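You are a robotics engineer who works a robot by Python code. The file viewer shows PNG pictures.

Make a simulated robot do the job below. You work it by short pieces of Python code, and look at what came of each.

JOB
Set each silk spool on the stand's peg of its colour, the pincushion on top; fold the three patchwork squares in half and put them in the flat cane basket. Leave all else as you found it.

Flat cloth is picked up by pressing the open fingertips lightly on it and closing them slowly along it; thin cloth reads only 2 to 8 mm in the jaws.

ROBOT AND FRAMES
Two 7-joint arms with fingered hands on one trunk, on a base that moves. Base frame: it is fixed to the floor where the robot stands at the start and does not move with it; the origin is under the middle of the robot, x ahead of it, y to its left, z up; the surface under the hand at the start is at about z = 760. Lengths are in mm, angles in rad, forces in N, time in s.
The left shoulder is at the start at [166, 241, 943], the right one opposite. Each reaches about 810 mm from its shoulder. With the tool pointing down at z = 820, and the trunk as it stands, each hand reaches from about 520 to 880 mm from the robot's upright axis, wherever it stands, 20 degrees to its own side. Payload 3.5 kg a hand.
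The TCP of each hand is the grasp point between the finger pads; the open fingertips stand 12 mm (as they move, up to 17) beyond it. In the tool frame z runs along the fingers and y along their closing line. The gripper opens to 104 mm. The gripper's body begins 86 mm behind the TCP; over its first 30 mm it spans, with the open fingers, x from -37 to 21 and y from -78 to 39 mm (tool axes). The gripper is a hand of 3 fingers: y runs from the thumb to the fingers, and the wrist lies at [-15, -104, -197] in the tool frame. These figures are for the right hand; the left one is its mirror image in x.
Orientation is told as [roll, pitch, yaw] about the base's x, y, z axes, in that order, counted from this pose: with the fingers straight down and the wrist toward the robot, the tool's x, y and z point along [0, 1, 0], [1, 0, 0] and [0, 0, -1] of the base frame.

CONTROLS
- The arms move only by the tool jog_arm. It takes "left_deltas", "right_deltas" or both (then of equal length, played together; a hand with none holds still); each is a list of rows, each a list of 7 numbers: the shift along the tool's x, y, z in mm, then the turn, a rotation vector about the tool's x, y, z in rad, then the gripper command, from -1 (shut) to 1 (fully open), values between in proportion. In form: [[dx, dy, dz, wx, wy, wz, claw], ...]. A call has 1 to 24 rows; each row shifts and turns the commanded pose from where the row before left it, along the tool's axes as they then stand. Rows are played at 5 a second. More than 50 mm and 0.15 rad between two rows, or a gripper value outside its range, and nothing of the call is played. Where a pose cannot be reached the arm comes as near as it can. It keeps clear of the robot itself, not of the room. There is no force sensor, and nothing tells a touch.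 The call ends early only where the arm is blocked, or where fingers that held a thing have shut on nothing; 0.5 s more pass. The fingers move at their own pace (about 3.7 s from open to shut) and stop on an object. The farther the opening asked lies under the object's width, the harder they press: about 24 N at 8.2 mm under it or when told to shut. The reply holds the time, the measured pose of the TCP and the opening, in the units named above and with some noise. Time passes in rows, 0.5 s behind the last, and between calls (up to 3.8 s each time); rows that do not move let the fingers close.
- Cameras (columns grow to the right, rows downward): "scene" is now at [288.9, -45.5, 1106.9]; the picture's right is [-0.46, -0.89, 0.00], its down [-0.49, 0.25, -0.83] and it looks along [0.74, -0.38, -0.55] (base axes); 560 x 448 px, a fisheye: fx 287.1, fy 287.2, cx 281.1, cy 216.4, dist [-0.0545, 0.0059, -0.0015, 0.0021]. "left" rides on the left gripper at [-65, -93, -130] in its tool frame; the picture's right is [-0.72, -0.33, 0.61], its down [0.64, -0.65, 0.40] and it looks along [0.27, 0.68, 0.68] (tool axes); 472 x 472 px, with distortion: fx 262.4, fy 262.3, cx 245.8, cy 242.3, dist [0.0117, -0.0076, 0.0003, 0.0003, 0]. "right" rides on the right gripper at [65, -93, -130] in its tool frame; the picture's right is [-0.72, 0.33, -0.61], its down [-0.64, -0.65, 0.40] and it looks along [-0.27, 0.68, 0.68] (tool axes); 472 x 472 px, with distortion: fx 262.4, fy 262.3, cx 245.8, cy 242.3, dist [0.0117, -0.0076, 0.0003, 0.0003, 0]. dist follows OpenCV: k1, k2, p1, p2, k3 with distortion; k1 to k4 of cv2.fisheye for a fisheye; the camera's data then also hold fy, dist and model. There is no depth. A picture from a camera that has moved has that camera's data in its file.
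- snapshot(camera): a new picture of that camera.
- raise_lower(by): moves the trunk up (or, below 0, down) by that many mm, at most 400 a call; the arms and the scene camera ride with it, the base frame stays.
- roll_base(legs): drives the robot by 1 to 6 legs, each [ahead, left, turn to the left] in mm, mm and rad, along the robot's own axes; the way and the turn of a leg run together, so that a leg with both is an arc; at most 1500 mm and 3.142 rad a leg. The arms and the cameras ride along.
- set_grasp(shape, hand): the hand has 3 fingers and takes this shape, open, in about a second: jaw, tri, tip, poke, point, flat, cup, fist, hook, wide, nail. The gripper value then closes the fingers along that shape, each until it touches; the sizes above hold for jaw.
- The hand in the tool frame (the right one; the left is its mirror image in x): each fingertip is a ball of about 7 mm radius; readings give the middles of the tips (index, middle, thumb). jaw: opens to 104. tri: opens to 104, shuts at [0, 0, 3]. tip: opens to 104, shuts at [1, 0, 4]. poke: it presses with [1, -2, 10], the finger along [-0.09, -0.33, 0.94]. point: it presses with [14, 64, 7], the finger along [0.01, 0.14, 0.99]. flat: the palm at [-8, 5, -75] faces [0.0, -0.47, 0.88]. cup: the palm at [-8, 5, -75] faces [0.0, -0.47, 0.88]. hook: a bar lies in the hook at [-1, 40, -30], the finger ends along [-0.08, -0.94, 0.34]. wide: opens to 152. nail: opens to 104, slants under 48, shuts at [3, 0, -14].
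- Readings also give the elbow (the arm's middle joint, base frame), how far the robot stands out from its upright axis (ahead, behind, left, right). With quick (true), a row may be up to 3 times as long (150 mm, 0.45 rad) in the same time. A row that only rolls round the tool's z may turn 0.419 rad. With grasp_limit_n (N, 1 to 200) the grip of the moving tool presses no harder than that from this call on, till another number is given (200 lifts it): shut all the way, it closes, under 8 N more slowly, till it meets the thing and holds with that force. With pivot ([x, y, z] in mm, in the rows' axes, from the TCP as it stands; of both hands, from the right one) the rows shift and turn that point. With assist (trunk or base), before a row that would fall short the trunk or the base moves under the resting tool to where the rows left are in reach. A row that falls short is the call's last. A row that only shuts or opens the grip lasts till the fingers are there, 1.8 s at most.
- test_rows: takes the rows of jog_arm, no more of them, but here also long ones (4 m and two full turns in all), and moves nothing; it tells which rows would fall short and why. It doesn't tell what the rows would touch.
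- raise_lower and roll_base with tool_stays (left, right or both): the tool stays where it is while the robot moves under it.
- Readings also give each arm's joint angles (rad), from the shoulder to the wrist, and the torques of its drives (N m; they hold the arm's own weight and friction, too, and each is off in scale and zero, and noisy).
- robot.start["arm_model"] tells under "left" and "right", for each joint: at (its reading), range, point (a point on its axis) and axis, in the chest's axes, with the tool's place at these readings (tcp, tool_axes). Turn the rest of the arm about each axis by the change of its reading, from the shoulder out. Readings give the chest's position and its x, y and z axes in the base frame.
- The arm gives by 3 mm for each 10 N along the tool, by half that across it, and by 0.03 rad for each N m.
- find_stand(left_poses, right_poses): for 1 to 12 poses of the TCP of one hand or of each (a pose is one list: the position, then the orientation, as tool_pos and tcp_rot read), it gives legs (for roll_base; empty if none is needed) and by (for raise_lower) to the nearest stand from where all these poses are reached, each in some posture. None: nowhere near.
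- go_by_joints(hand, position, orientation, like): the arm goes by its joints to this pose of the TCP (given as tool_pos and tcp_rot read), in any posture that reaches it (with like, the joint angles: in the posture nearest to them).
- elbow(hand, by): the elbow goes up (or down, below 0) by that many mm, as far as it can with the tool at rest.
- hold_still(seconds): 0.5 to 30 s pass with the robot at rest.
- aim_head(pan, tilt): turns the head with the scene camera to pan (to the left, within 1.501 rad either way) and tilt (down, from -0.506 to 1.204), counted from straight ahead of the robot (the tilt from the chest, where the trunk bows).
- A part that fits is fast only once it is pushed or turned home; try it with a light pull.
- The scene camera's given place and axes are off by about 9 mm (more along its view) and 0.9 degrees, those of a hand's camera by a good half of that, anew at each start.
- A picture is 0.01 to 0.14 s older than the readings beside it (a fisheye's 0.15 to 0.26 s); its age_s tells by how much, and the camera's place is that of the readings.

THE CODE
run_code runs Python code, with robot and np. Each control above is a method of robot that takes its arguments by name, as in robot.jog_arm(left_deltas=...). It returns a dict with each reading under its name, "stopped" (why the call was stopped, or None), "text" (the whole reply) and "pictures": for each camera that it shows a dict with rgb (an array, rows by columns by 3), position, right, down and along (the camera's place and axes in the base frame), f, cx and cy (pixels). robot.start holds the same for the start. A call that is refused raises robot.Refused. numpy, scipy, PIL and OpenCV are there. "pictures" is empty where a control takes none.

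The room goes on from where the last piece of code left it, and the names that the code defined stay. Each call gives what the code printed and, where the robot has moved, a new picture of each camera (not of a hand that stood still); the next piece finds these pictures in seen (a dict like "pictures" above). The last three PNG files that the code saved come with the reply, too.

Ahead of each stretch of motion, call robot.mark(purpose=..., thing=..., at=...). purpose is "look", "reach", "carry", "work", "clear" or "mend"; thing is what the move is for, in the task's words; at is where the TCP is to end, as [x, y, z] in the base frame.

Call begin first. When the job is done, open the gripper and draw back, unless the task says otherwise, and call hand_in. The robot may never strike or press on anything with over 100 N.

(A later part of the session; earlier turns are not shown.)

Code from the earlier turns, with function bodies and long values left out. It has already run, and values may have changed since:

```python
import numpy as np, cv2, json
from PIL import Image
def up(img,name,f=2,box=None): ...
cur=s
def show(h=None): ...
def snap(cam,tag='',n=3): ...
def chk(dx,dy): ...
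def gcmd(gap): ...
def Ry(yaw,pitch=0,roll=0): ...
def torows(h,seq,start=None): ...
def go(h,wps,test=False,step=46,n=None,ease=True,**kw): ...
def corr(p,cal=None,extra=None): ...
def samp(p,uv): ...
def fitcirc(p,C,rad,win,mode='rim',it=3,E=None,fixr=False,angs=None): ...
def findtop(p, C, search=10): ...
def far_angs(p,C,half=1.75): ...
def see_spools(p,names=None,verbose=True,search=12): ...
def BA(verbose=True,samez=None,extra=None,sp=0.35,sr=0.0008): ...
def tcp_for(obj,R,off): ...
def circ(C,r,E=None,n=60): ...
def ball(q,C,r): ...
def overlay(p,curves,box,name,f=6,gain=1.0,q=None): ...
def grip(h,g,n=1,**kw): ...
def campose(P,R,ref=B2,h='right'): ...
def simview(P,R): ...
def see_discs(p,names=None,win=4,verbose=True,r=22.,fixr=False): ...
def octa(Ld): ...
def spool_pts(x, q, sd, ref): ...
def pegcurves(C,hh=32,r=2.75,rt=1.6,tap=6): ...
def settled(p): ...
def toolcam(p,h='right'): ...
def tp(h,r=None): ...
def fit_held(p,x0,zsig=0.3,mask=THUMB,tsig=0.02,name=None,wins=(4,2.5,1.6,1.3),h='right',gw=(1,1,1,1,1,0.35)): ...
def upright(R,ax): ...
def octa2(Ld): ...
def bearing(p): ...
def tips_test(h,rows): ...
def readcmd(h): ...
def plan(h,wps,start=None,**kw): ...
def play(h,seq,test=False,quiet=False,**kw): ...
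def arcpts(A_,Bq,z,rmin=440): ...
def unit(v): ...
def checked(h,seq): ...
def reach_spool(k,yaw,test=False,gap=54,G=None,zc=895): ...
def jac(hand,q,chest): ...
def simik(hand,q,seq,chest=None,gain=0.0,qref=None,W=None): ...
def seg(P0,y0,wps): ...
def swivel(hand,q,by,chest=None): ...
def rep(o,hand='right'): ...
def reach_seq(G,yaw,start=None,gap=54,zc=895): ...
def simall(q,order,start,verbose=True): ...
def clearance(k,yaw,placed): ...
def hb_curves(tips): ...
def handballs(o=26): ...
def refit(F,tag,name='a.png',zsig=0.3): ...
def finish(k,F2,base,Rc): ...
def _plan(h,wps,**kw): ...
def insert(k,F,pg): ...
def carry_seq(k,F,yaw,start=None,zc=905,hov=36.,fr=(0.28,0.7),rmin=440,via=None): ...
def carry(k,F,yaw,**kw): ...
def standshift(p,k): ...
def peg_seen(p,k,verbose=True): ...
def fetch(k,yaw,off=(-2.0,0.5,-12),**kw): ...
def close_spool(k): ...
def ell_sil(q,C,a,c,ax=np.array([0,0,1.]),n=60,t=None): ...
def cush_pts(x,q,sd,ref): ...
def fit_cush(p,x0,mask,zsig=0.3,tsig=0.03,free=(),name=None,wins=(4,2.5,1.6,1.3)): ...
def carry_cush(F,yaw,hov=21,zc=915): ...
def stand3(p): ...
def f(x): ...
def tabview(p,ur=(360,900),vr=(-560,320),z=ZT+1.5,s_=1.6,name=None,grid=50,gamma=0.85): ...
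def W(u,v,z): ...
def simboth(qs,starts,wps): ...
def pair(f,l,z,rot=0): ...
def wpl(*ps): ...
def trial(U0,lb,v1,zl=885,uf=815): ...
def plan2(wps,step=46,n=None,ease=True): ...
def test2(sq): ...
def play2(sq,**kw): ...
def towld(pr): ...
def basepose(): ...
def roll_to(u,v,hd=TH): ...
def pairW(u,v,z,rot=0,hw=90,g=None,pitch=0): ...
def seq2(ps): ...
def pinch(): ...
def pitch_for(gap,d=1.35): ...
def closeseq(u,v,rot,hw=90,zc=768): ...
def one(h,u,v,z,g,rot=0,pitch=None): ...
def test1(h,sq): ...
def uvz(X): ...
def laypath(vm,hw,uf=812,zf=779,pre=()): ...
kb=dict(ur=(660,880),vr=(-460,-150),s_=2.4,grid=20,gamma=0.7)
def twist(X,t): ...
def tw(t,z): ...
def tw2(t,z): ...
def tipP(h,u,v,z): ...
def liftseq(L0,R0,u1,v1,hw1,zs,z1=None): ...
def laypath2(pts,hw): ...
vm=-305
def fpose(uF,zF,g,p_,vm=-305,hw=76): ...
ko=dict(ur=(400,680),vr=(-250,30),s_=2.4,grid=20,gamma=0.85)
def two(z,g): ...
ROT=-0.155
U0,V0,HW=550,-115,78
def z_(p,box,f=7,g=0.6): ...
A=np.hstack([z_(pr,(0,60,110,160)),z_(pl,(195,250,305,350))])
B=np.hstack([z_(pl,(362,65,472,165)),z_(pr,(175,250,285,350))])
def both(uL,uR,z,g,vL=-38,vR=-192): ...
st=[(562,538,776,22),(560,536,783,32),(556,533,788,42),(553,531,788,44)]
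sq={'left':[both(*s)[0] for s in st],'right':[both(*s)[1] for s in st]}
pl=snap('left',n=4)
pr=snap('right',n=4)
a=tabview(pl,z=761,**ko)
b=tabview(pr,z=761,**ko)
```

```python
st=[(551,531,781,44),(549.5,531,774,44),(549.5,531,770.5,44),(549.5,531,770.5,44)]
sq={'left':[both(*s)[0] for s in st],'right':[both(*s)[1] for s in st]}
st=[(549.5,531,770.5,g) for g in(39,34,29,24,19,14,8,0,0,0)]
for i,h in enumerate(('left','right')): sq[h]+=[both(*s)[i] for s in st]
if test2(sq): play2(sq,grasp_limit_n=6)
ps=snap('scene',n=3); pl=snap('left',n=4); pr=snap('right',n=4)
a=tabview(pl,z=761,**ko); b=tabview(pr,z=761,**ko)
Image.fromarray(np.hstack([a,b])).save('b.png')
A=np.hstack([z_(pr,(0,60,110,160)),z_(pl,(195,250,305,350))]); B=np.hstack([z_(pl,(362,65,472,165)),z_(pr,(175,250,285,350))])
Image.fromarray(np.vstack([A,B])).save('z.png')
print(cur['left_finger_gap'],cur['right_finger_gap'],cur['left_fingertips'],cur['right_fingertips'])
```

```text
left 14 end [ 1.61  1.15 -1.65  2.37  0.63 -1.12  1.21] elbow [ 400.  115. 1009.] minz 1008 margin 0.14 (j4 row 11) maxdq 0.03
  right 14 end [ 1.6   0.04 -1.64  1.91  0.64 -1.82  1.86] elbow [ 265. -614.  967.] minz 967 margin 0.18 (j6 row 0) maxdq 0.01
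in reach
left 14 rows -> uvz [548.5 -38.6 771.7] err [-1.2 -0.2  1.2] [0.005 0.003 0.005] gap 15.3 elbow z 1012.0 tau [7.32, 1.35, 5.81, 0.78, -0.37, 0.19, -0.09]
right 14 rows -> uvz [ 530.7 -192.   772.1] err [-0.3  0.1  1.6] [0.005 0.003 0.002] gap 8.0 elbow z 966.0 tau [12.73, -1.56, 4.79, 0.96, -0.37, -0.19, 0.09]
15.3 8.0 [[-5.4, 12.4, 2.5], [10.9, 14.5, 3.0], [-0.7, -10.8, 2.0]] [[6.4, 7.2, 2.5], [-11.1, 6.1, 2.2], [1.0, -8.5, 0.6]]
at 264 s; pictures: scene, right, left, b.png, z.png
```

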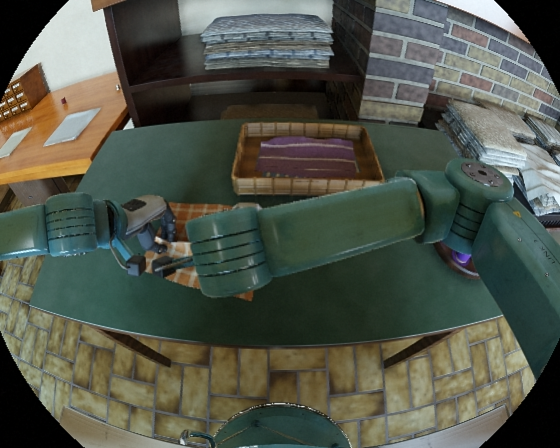

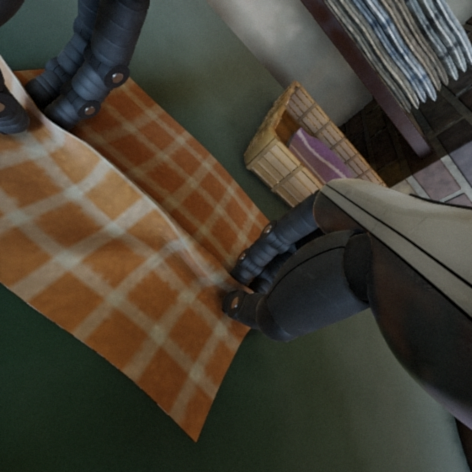

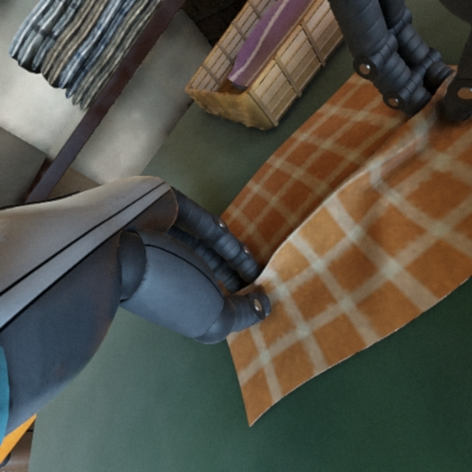

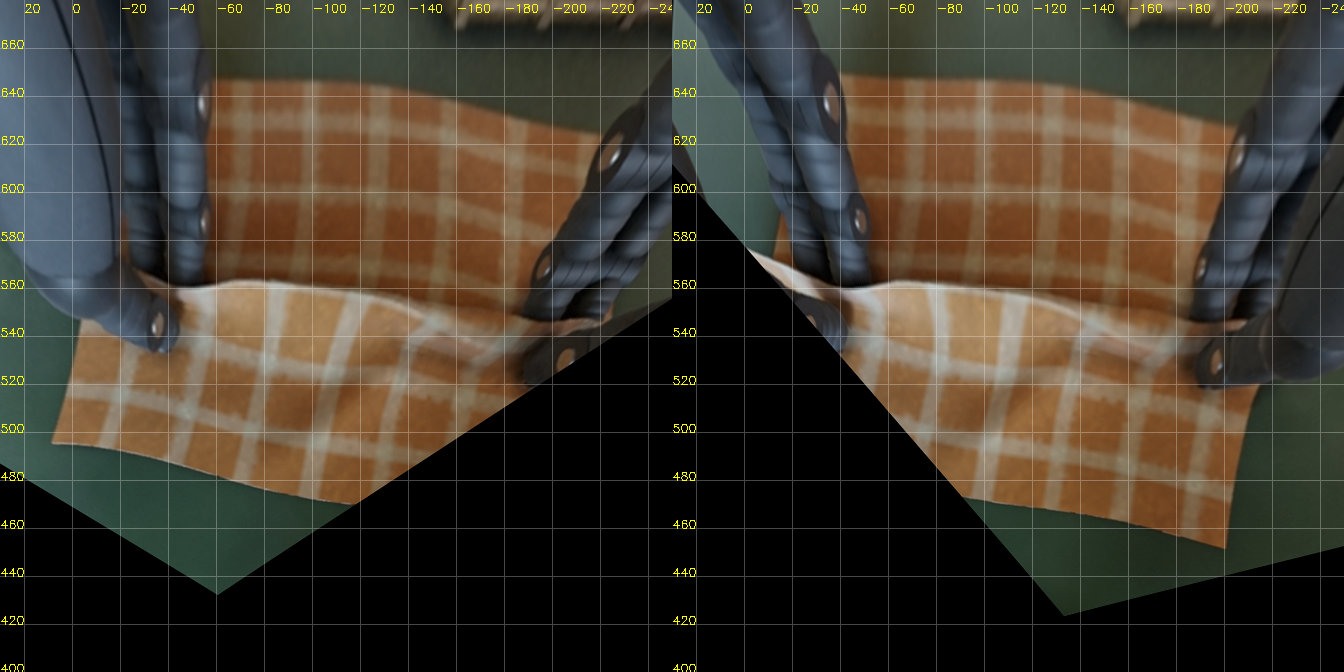

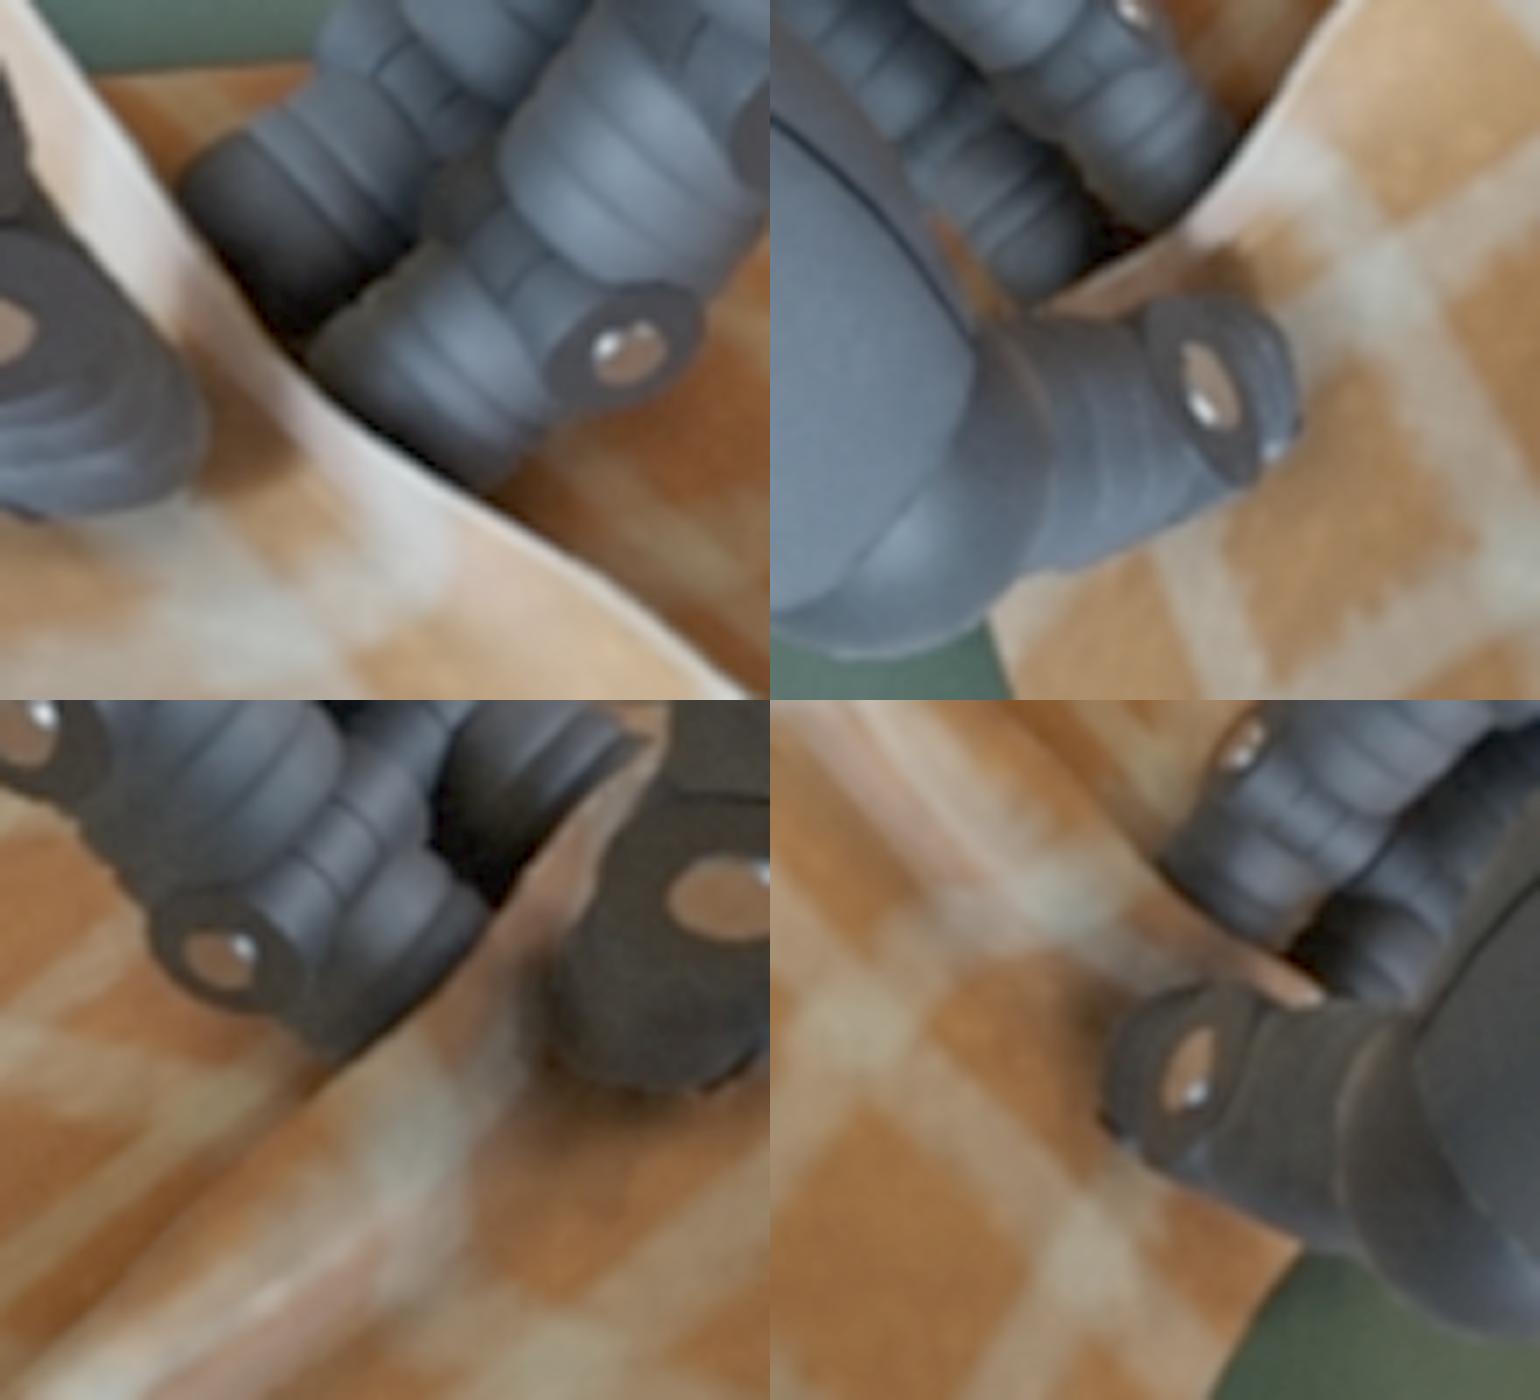

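```python
L=lambda u,z,g: one('left',u,-38,z,g,rot=ROT)
sq=[L(547.5,770,20),L(544,769.5,26),L(541,769.5,32),L(538,769.5,38),L(535,769.5,44),L(535,770,44),L(535,776,44),L(538,783,42),L(543,785,36)]
if test1('left',sq): play('left',sq)
pl=snap('left',n=4); pr=snap('right',n=4)
a=tabview(pl,z=761,**ko); b=tabview(pr,z=761,**ko)
Image.fromarray(np.hstack([a,b])).save('b.png')
Image.fromarray(np.hstack([pl['rgb'][60:450,190:472],pr['rgb'][60:450,0:300]])).resize((582*3,390*3),Image.BICUBIC).save('h.png')
print(cur['left_finger_gap'],cur['right_finger_gap'],cur['left_fingertips'],cur['right_fingertips'])
```

```text
end [ 1.69  1.16 -1.67  2.4   0.71 -1.15  1.2 ] elbow [ 401.  116. 1019.] minz 1012 margin 0.10 (j4 row 6) maxdq 0.03
in reach
left 9 rows -> [ 490.  -236.1  785.3] err [-0.5 -0.   0.3] [ 0.001  0.004 -0.002] gap 37.8
37.8 8.1 [[-6.0, 25.0, 3.6], [11.2, 25.4, 4.1], [0.1, -26.7, 3.1]] [[6.4, 7.2, 2.5], [-11.1, 6.1, 2.2], [1.0, -8.5, 0.6]]
at 266 s; pictures: scene, left, b.png, h.png
```

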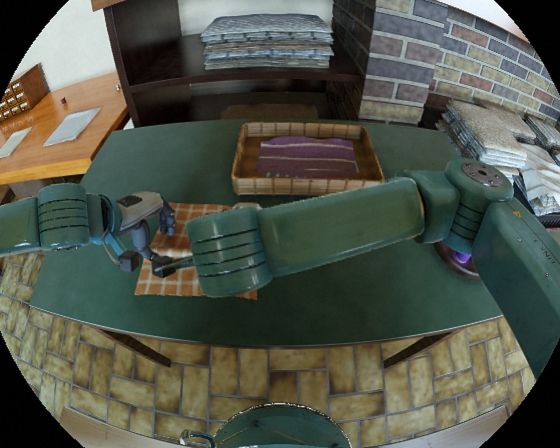

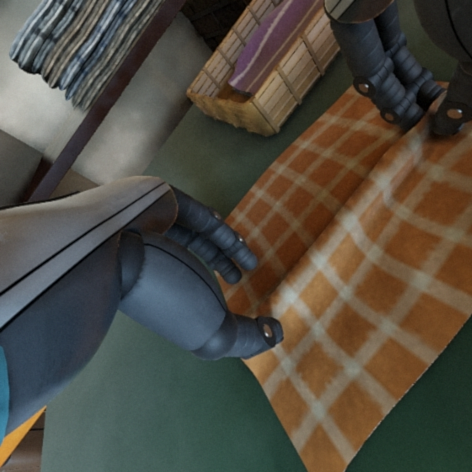

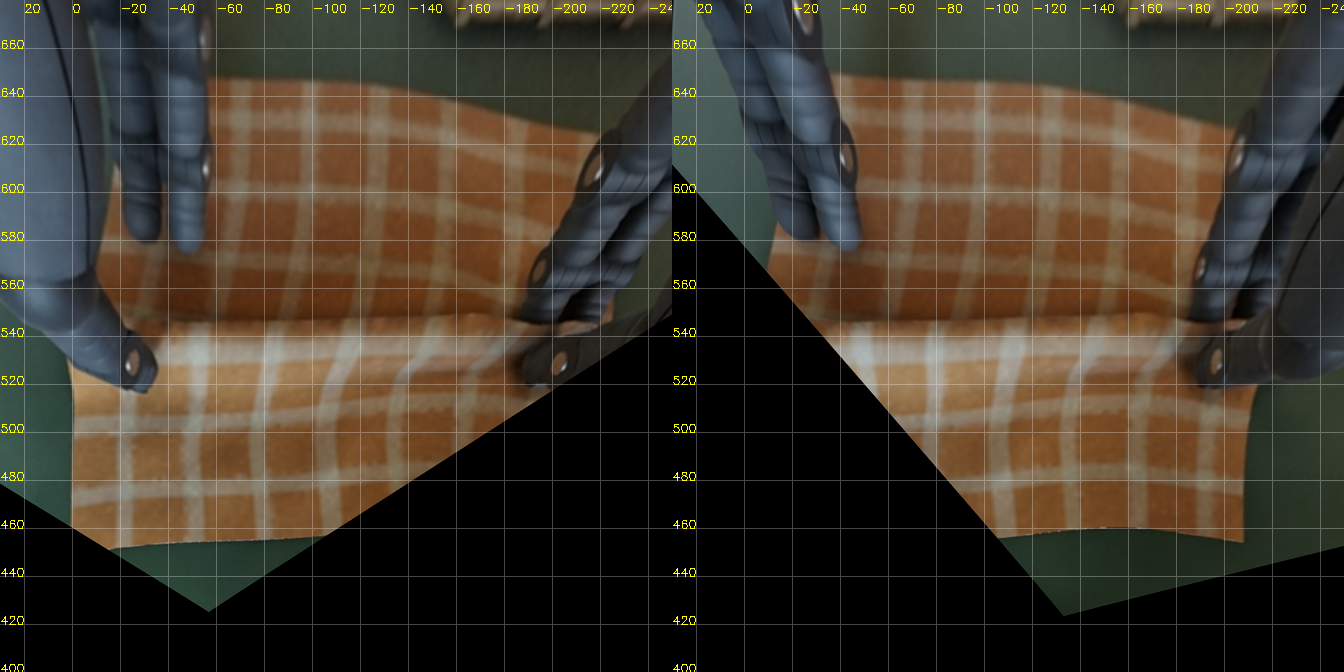

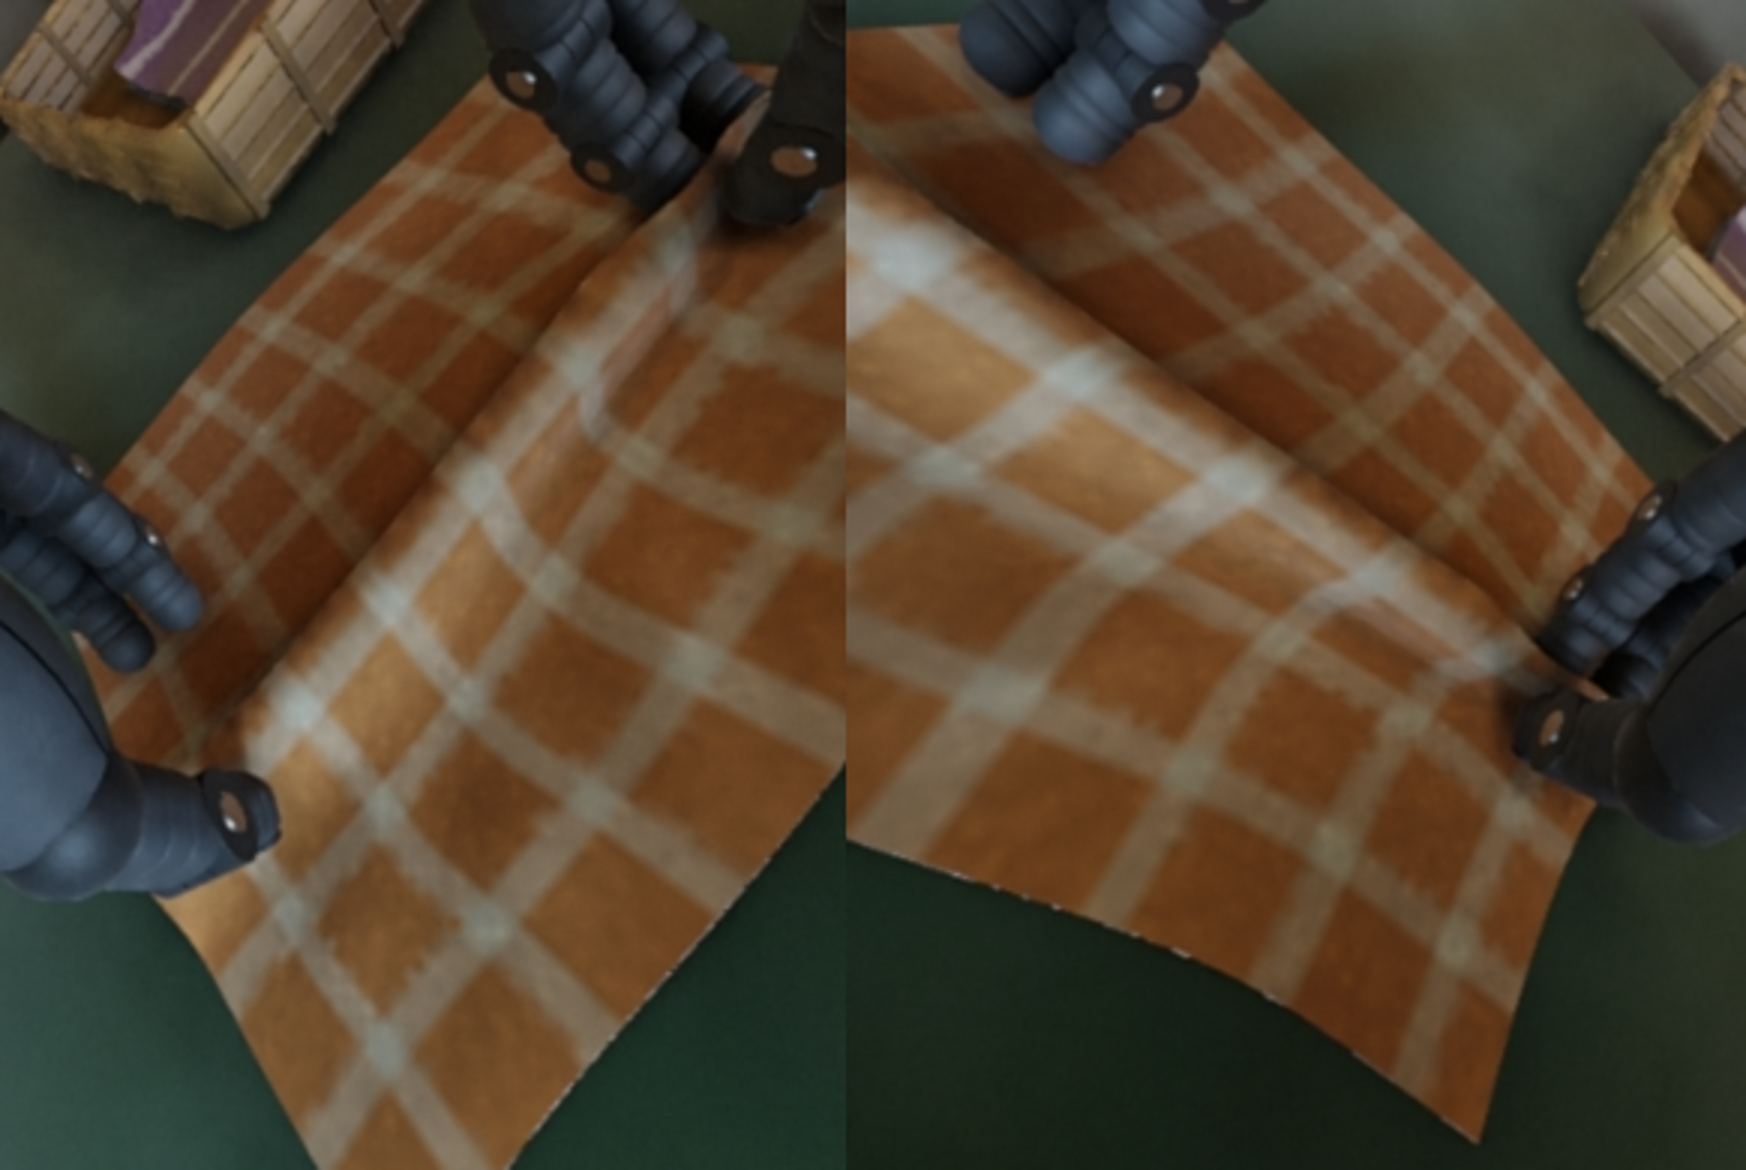

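```python
sq=[L(542.5,778,36),L(542,773,36),L(542,770.3,36),L(542,770.3,36)]+[L(542,770.5,g) for g in(31,26,21,16,11,5,0,0,0)]
if test1('left',sq): play('left',sq,grasp_limit_n=6)
pl=snap('left',n=4); pr=snap('right',n=4)
a=tabview(pl,z=761,**ko); b=tabview(pr,z=761,**ko)
Image.fromarray(np.hstack([a,b])).save('b.png')
A=np.hstack([z_(pr,(0,60,110,160)),z_(pl,(195,250,305,350))]); B=np.hstack([z_(pl,(362,65,472,165)),z_(pr,(175,250,285,350))])
Image.fromarray(np.vstack([A,B])).save('z.png')
print(cur['left_finger_gap'],cur['right_finger_gap'],cur['left_fingertips'],cur['right_fingertips'])
```

```text
end [ 1.63  1.16 -1.68  2.4   0.62 -1.12  1.24] elbow [ 399.  118. 1010.] minz 1010 margin 0.11 (j4 row 8) maxdq 0.02
in reach
left 13 rows -> [ 488.4 -236.   771.5] err [-1.1 -0.3  1. ] [-0.004  0.     0.001] gap 14.1
14.1 8.1 [[-5.8, 10.3, 3.1], [11.1, 13.6, 2.8], [-0.9, -8.8, 1.4]] [[6.4, 7.2, 2.5], [-11.1, 6.1, 2.2], [1.0, -8.5, 0.6]]
at 270 s; pictures: scene, left, b.png, z.png
```

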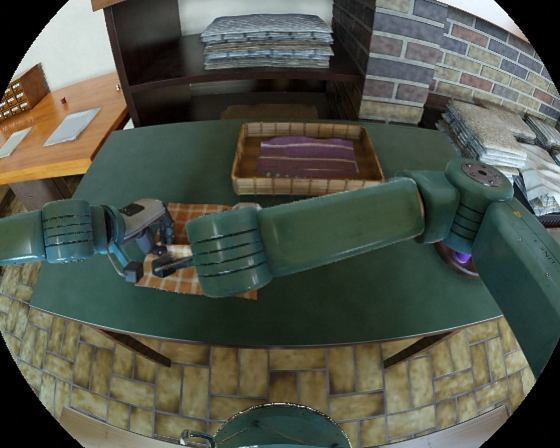

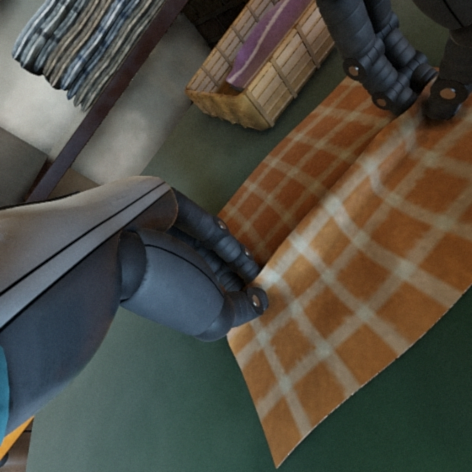

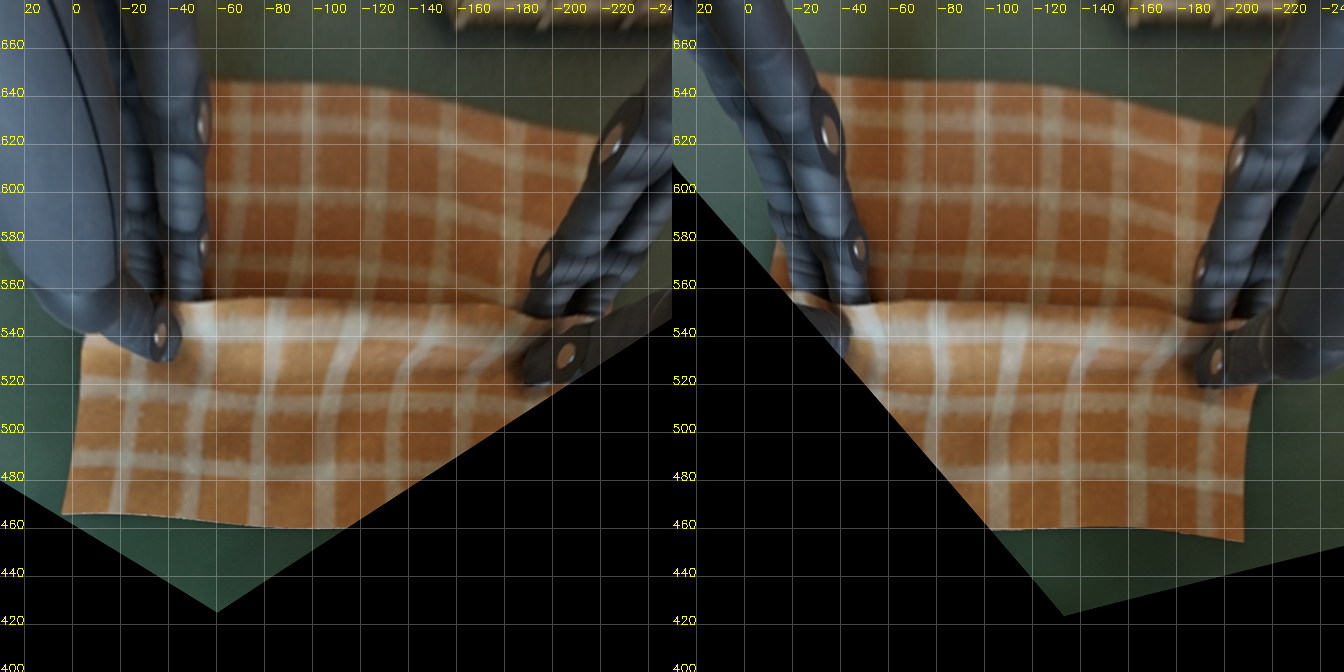

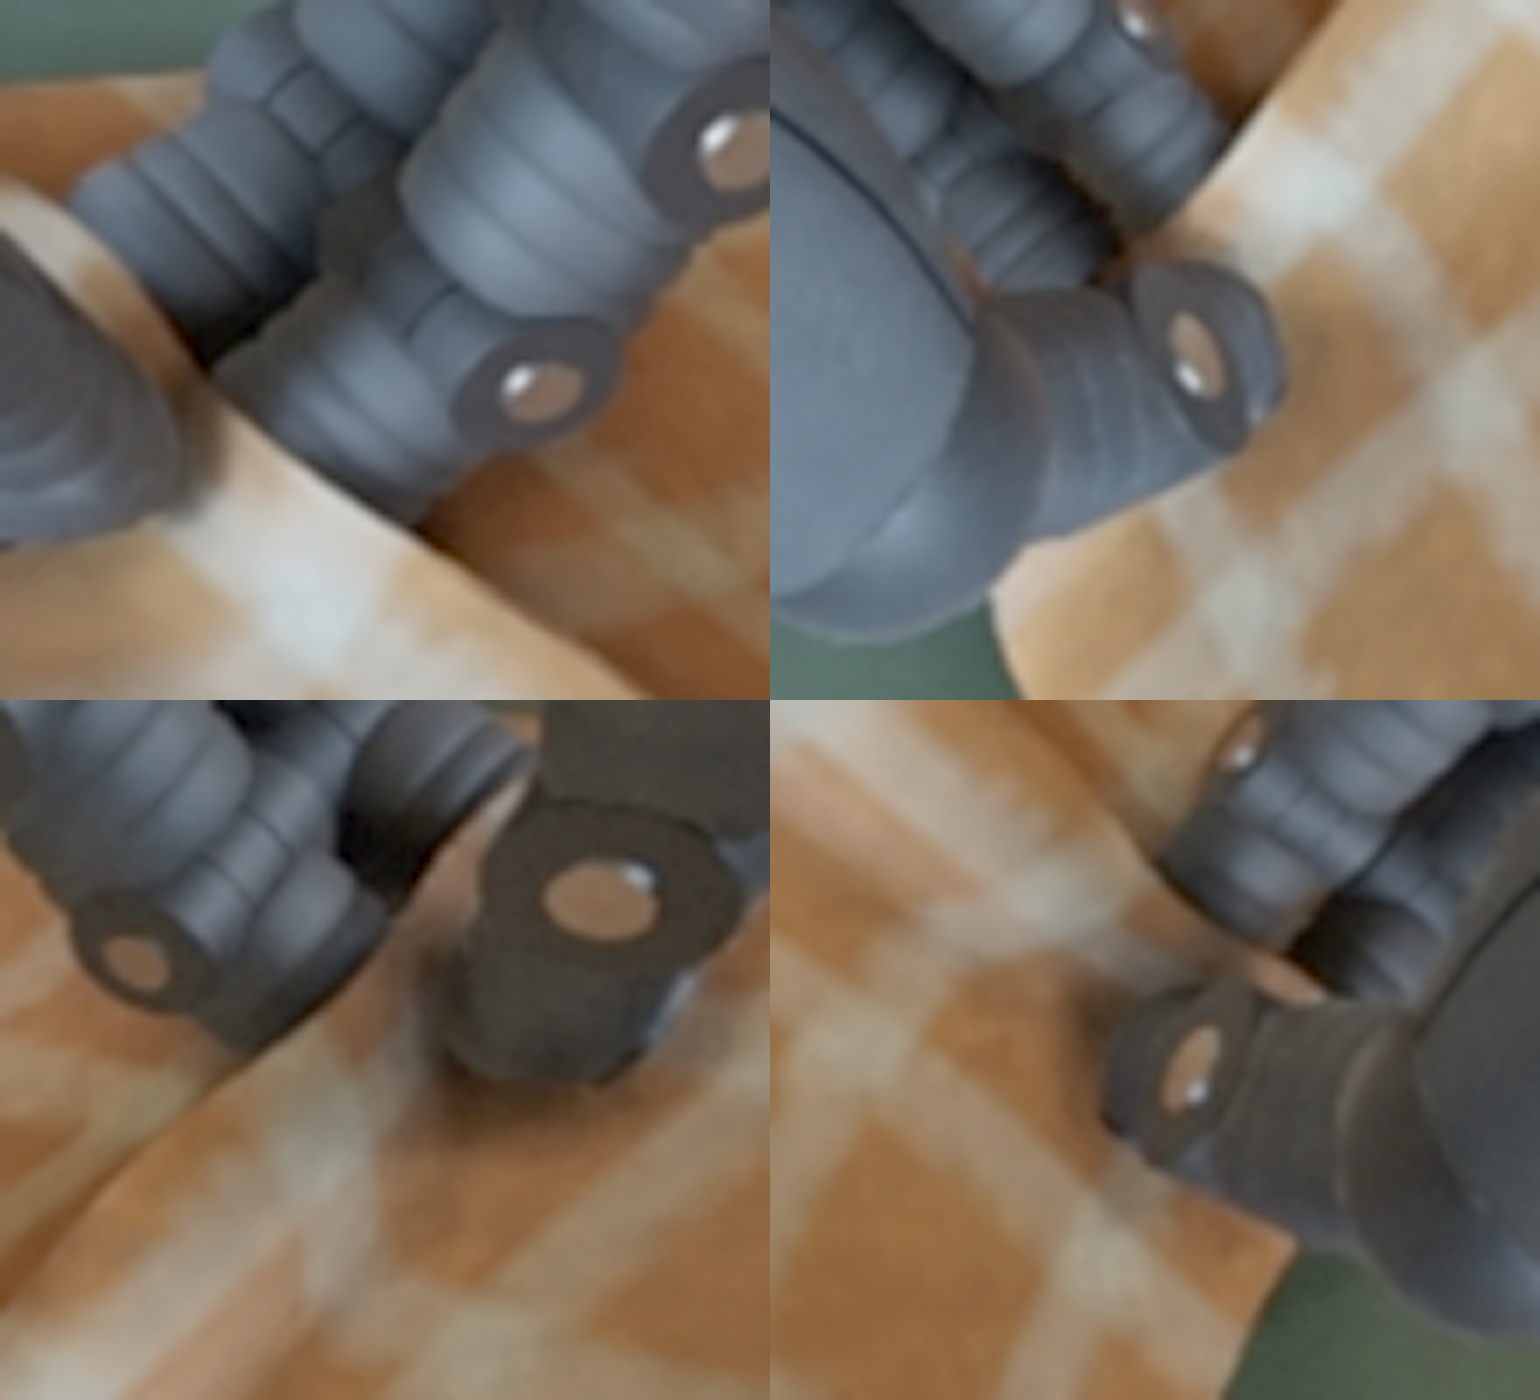

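```python
sq={'left':[L(542,z,0) for z in(771.5,772.3,772.3,772.3)],'right':[one('right',531,-192,z,0,rot=ROT) for z in(771.3,772,772,772)]}
play2(sq,grasp_limit_n=7)
pl=snap('left',n=4); pr=snap('right',n=4)
A=np.hstack([z_(pr,(0,60,110,160)),z_(pl,(195,250,305,350))]); B=np.hstack([z_(pl,(362,65,472,165)),z_(pr,(175,250,285,350))])
Image.fromarray(np.vstack([A,B])).save('z.png')
print(cur['left_finger_gap'],cur['right_finger_gap'],cur['left_fingertips'],cur['right_fingertips'])
```

```text
left 4 rows -> uvz [541.  -38.8 772.6] err [-1.2 -0.4  0.3] [-0.004  0.     0.001] gap 7.8 elbow z 1010.0 tau [7.2, 1.56, 6.04, 1.14, -0.42, 0.23, -0.06]
right 4 rows -> uvz [ 530.7 -191.9  773.5] err [-0.3  0.2  1.5] [0.005 0.003 0.002] gap 3.2 elbow z 967.0 tau [12.56, -1.52, 4.76, 1.02, -0.33, -0.21, 0.07]
7.8 3.2 [[-5.5, 9.1, 2.5], [11.0, 8.9, 2.7], [-1.4, -6.1, 0.7]] [[5.1, 5.4, 3.1], [-11.0, 6.4, 3.1], [0.4, -7.7, 1.9]]
at 271 s; pictures: scene, right, left, z.png
```

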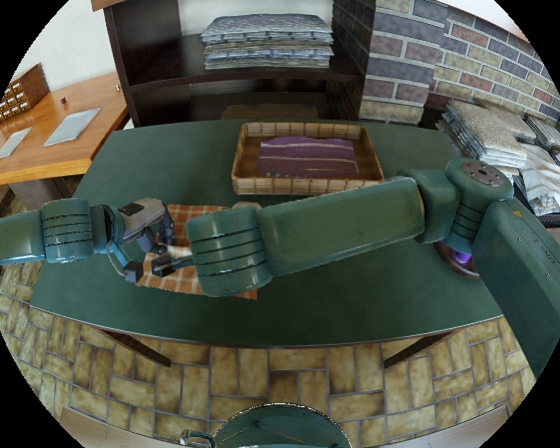

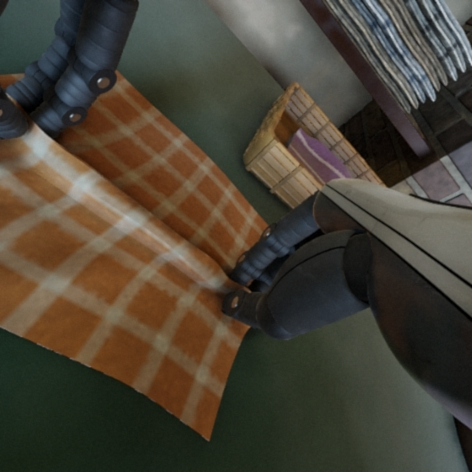

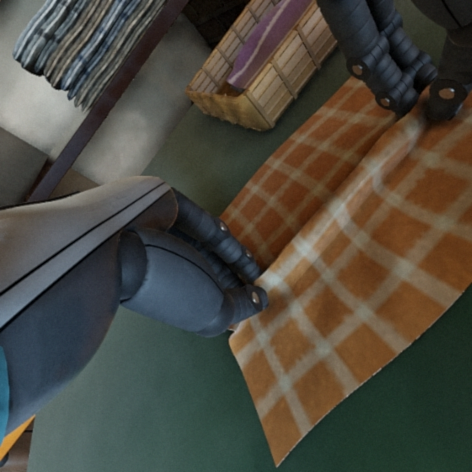

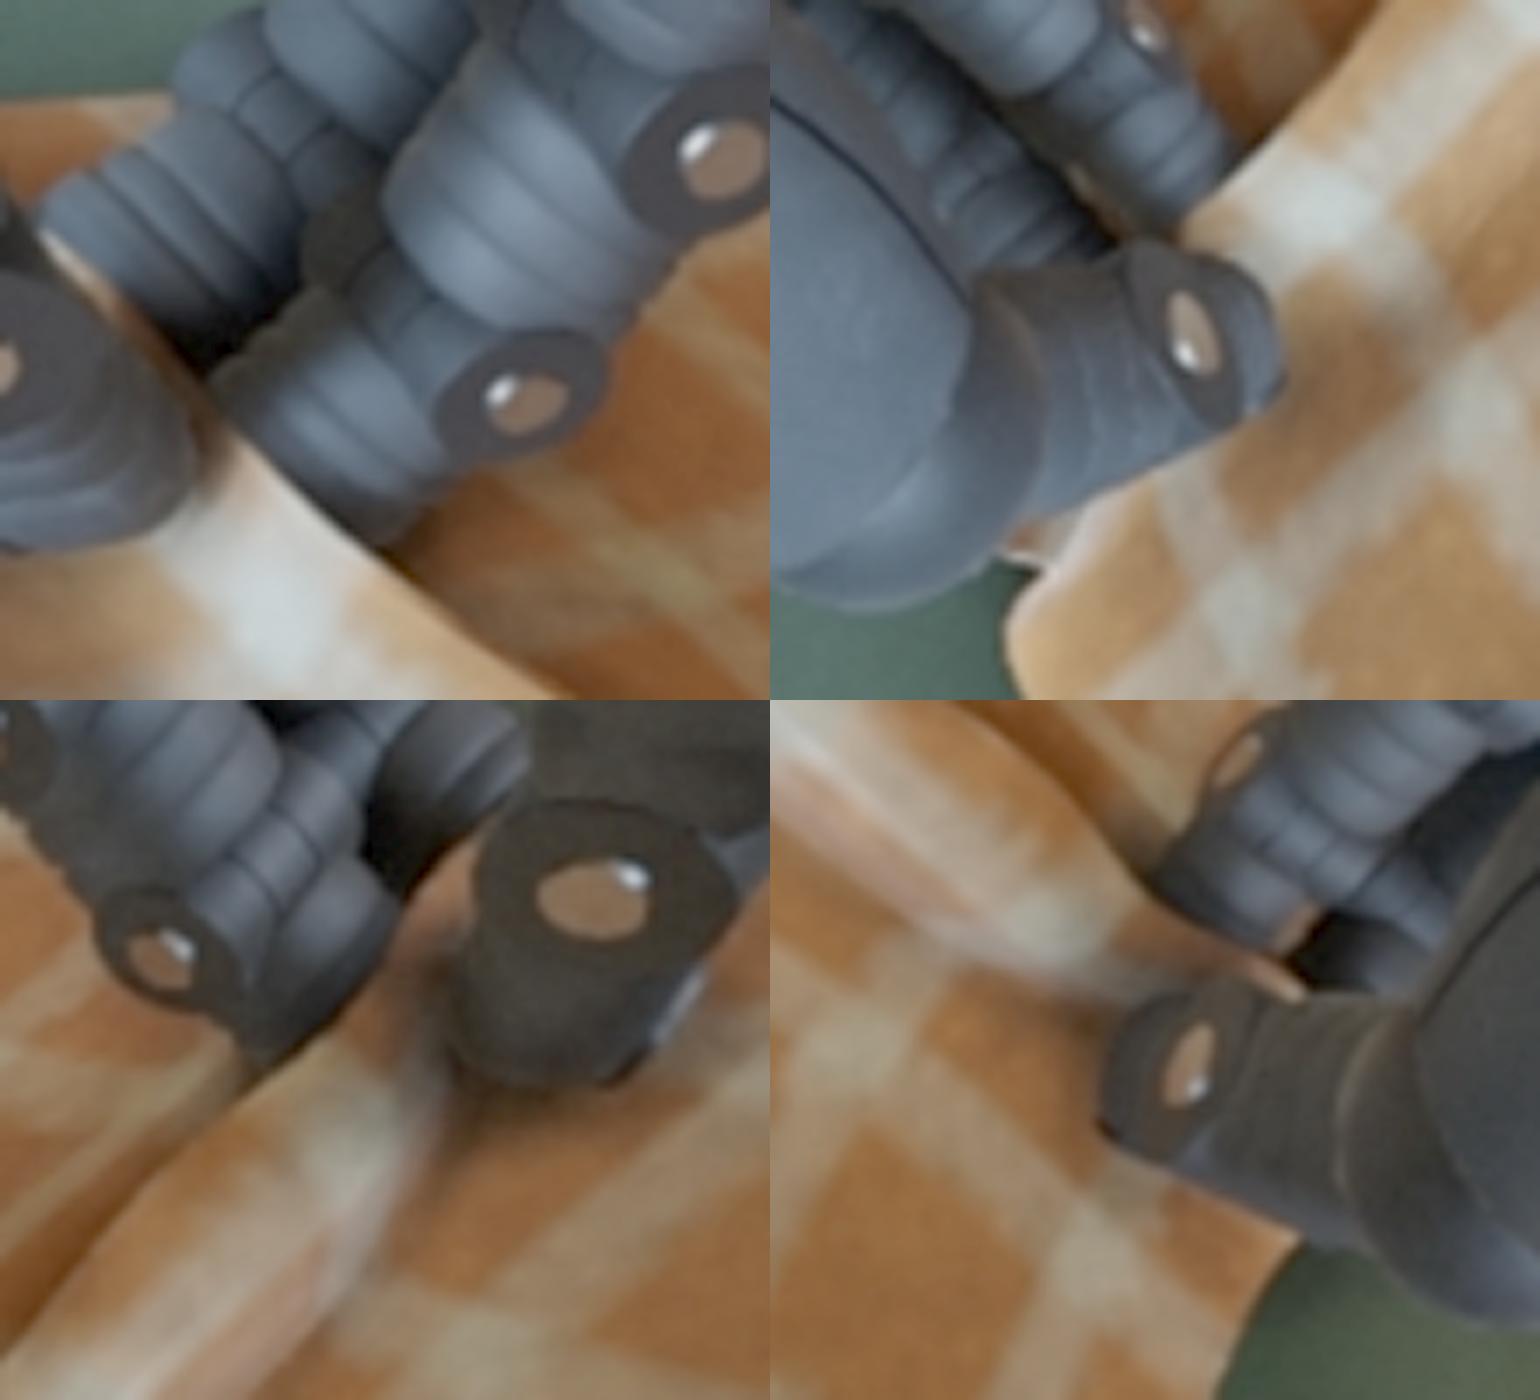

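```python
robot.mark(purpose='work',thing='orange patchwork square',at=[float(x) for x in W(565,-145,897)])
sq=liftseq((542,-38),(531,-192),565,-145,76.3,[776,784,797,814,834,855,874,889,897])
if test2(sq): play2(sq)
pl=snap('left',n=2); pr=snap('right',n=2); ps=snap('scene',n=2)
print(cur['left_finger_gap'],cur['right_finger_gap'],cur['left_fingertips'],cur['right_fingertips'])
```

```text
left 9 end [ 1.93  0.96 -1.47  2.33  1.09 -1.48  1.3 ] elbow [ 436.   65. 1064.] minz 1011 margin 0.09 (j4 row 3) maxdq 0.08
  right 9 end [ 1.8   0.19 -1.36  1.95  0.92 -1.8   1.53] elbow [ 257. -660. 1036.] minz 968 margin 0.16 (j6 row 2) maxdq 0.07
in reach
left 9 rows -> uvz [564.4 -68.6 897.7] err [-0.6  0.3  0.7] [-0.002 -0.004 -0.   ] gap 7.3 elbow z 1067.0 tau [8.56, -0.43, 6.2, -0.59, -0.59, 0.26, -0.06]
right 9 rows -> uvz [ 564.  -221.8  898.5] err [-1.1 -0.1  1.5] [ 0.001  0.003 -0.003] gap 2.5 elbow z 1062.0 tau [13.79, 0.76, 5.09, -0.68, -0.38, 0.01, 0.15]
7.3 2.5 [[-5.5, 9.1, 2.5], [11.0, 8.9, 2.7], [-1.4, -6.1, 0.7]] [[6.2, 5.7, 3.0], [-10.8, 4.7, 4.2], [0.4, -7.7, 1.9]]
at 275 s; pictures: scene, right, left
```

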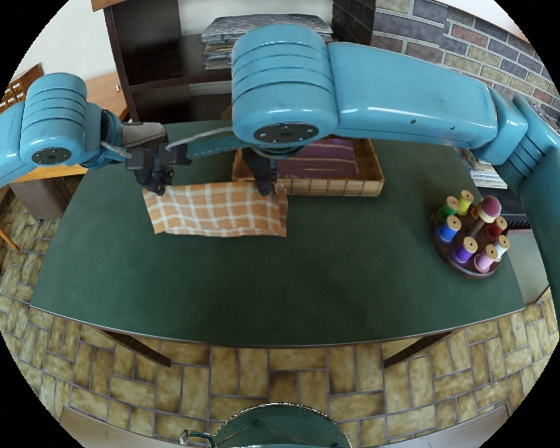

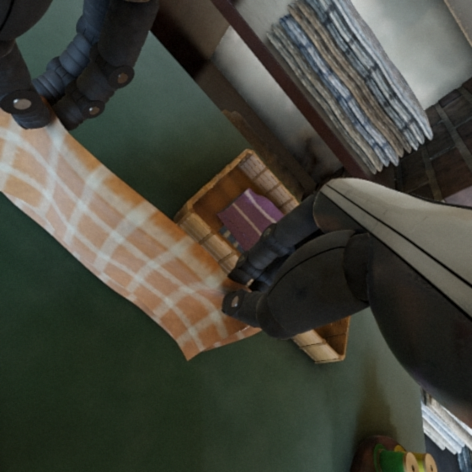

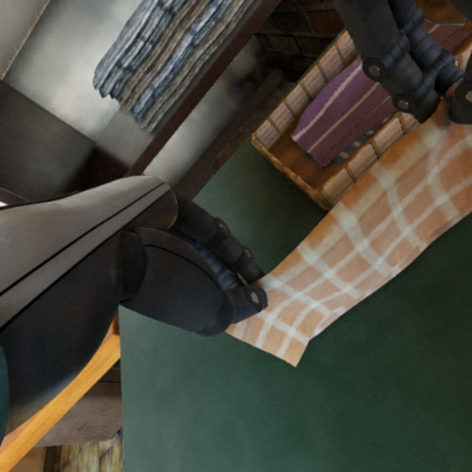

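```python
robot.mark(purpose='carry',thing='orange patchwork square',at=[float(x) for x in W(817,-305,798)])
pts=[(575,-210,902,-.01),(595,-275,904,-.01),(628,vm,904,-.01),(666,vm,900,-.01),(703,vm,885,-.02),(740,vm,860,-.03),(772,vm,833,-.04),(797,vm,811,-.05),(817,vm,798,-.05)]
sq=plan2(laypath2(pts,76.3),step=29)
if test2(sq): play2(sq)
pl=snap('left',n=3); pr=snap('right',n=3); ps=snap('scene',n=3)
print(cur['left_finger_gap'],cur['right_finger_gap'])
a=tabview(pl,z=777,**kb); b=tabview(pr,z=777,**kb)
Image.fromarray(np.hstack([a,b])).save('b.png')
up(ps['rgb'],'s.png',5,box=(215,100,405,220))
```

```text
left 16 end [ 1.75  0.01 -1.58  0.76  1.   -0.97  0.85] elbow [ 436. -211. 1015.] minz 1015 margin 0.20 (j4 row 0) maxdq 0.16
  right 16 end [ 1.7   0.33 -1.47  1.03  0.96 -0.99  0.76] elbow [ 231. -695. 1003.] minz 1003 margin 0.29 (j6 row 0) maxdq 0.13
in reach
left 16 rows -> uvz [ 815.8 -229.   798.3] err [-1.2  0.2  0.3] [-0.002 -0.    -0.002] gap 7.1 elbow z 1014.0 tau [15.94, 0.0, 4.68, 0.16, -0.37, 0.33, -0.04]
right 16 rows -> uvz [ 816.6 -381.6  798.9] err [-0.5 -0.1  0.9] [ 0.003  0.002 -0.003] gap 2.5 elbow z 1002.0 tau [18.08, 0.84, 4.3, 0.94, -0.22, 0.59, 0.16]
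7.1 2.5
at 279 s; pictures: scene, right, left, b.png, s.png
```

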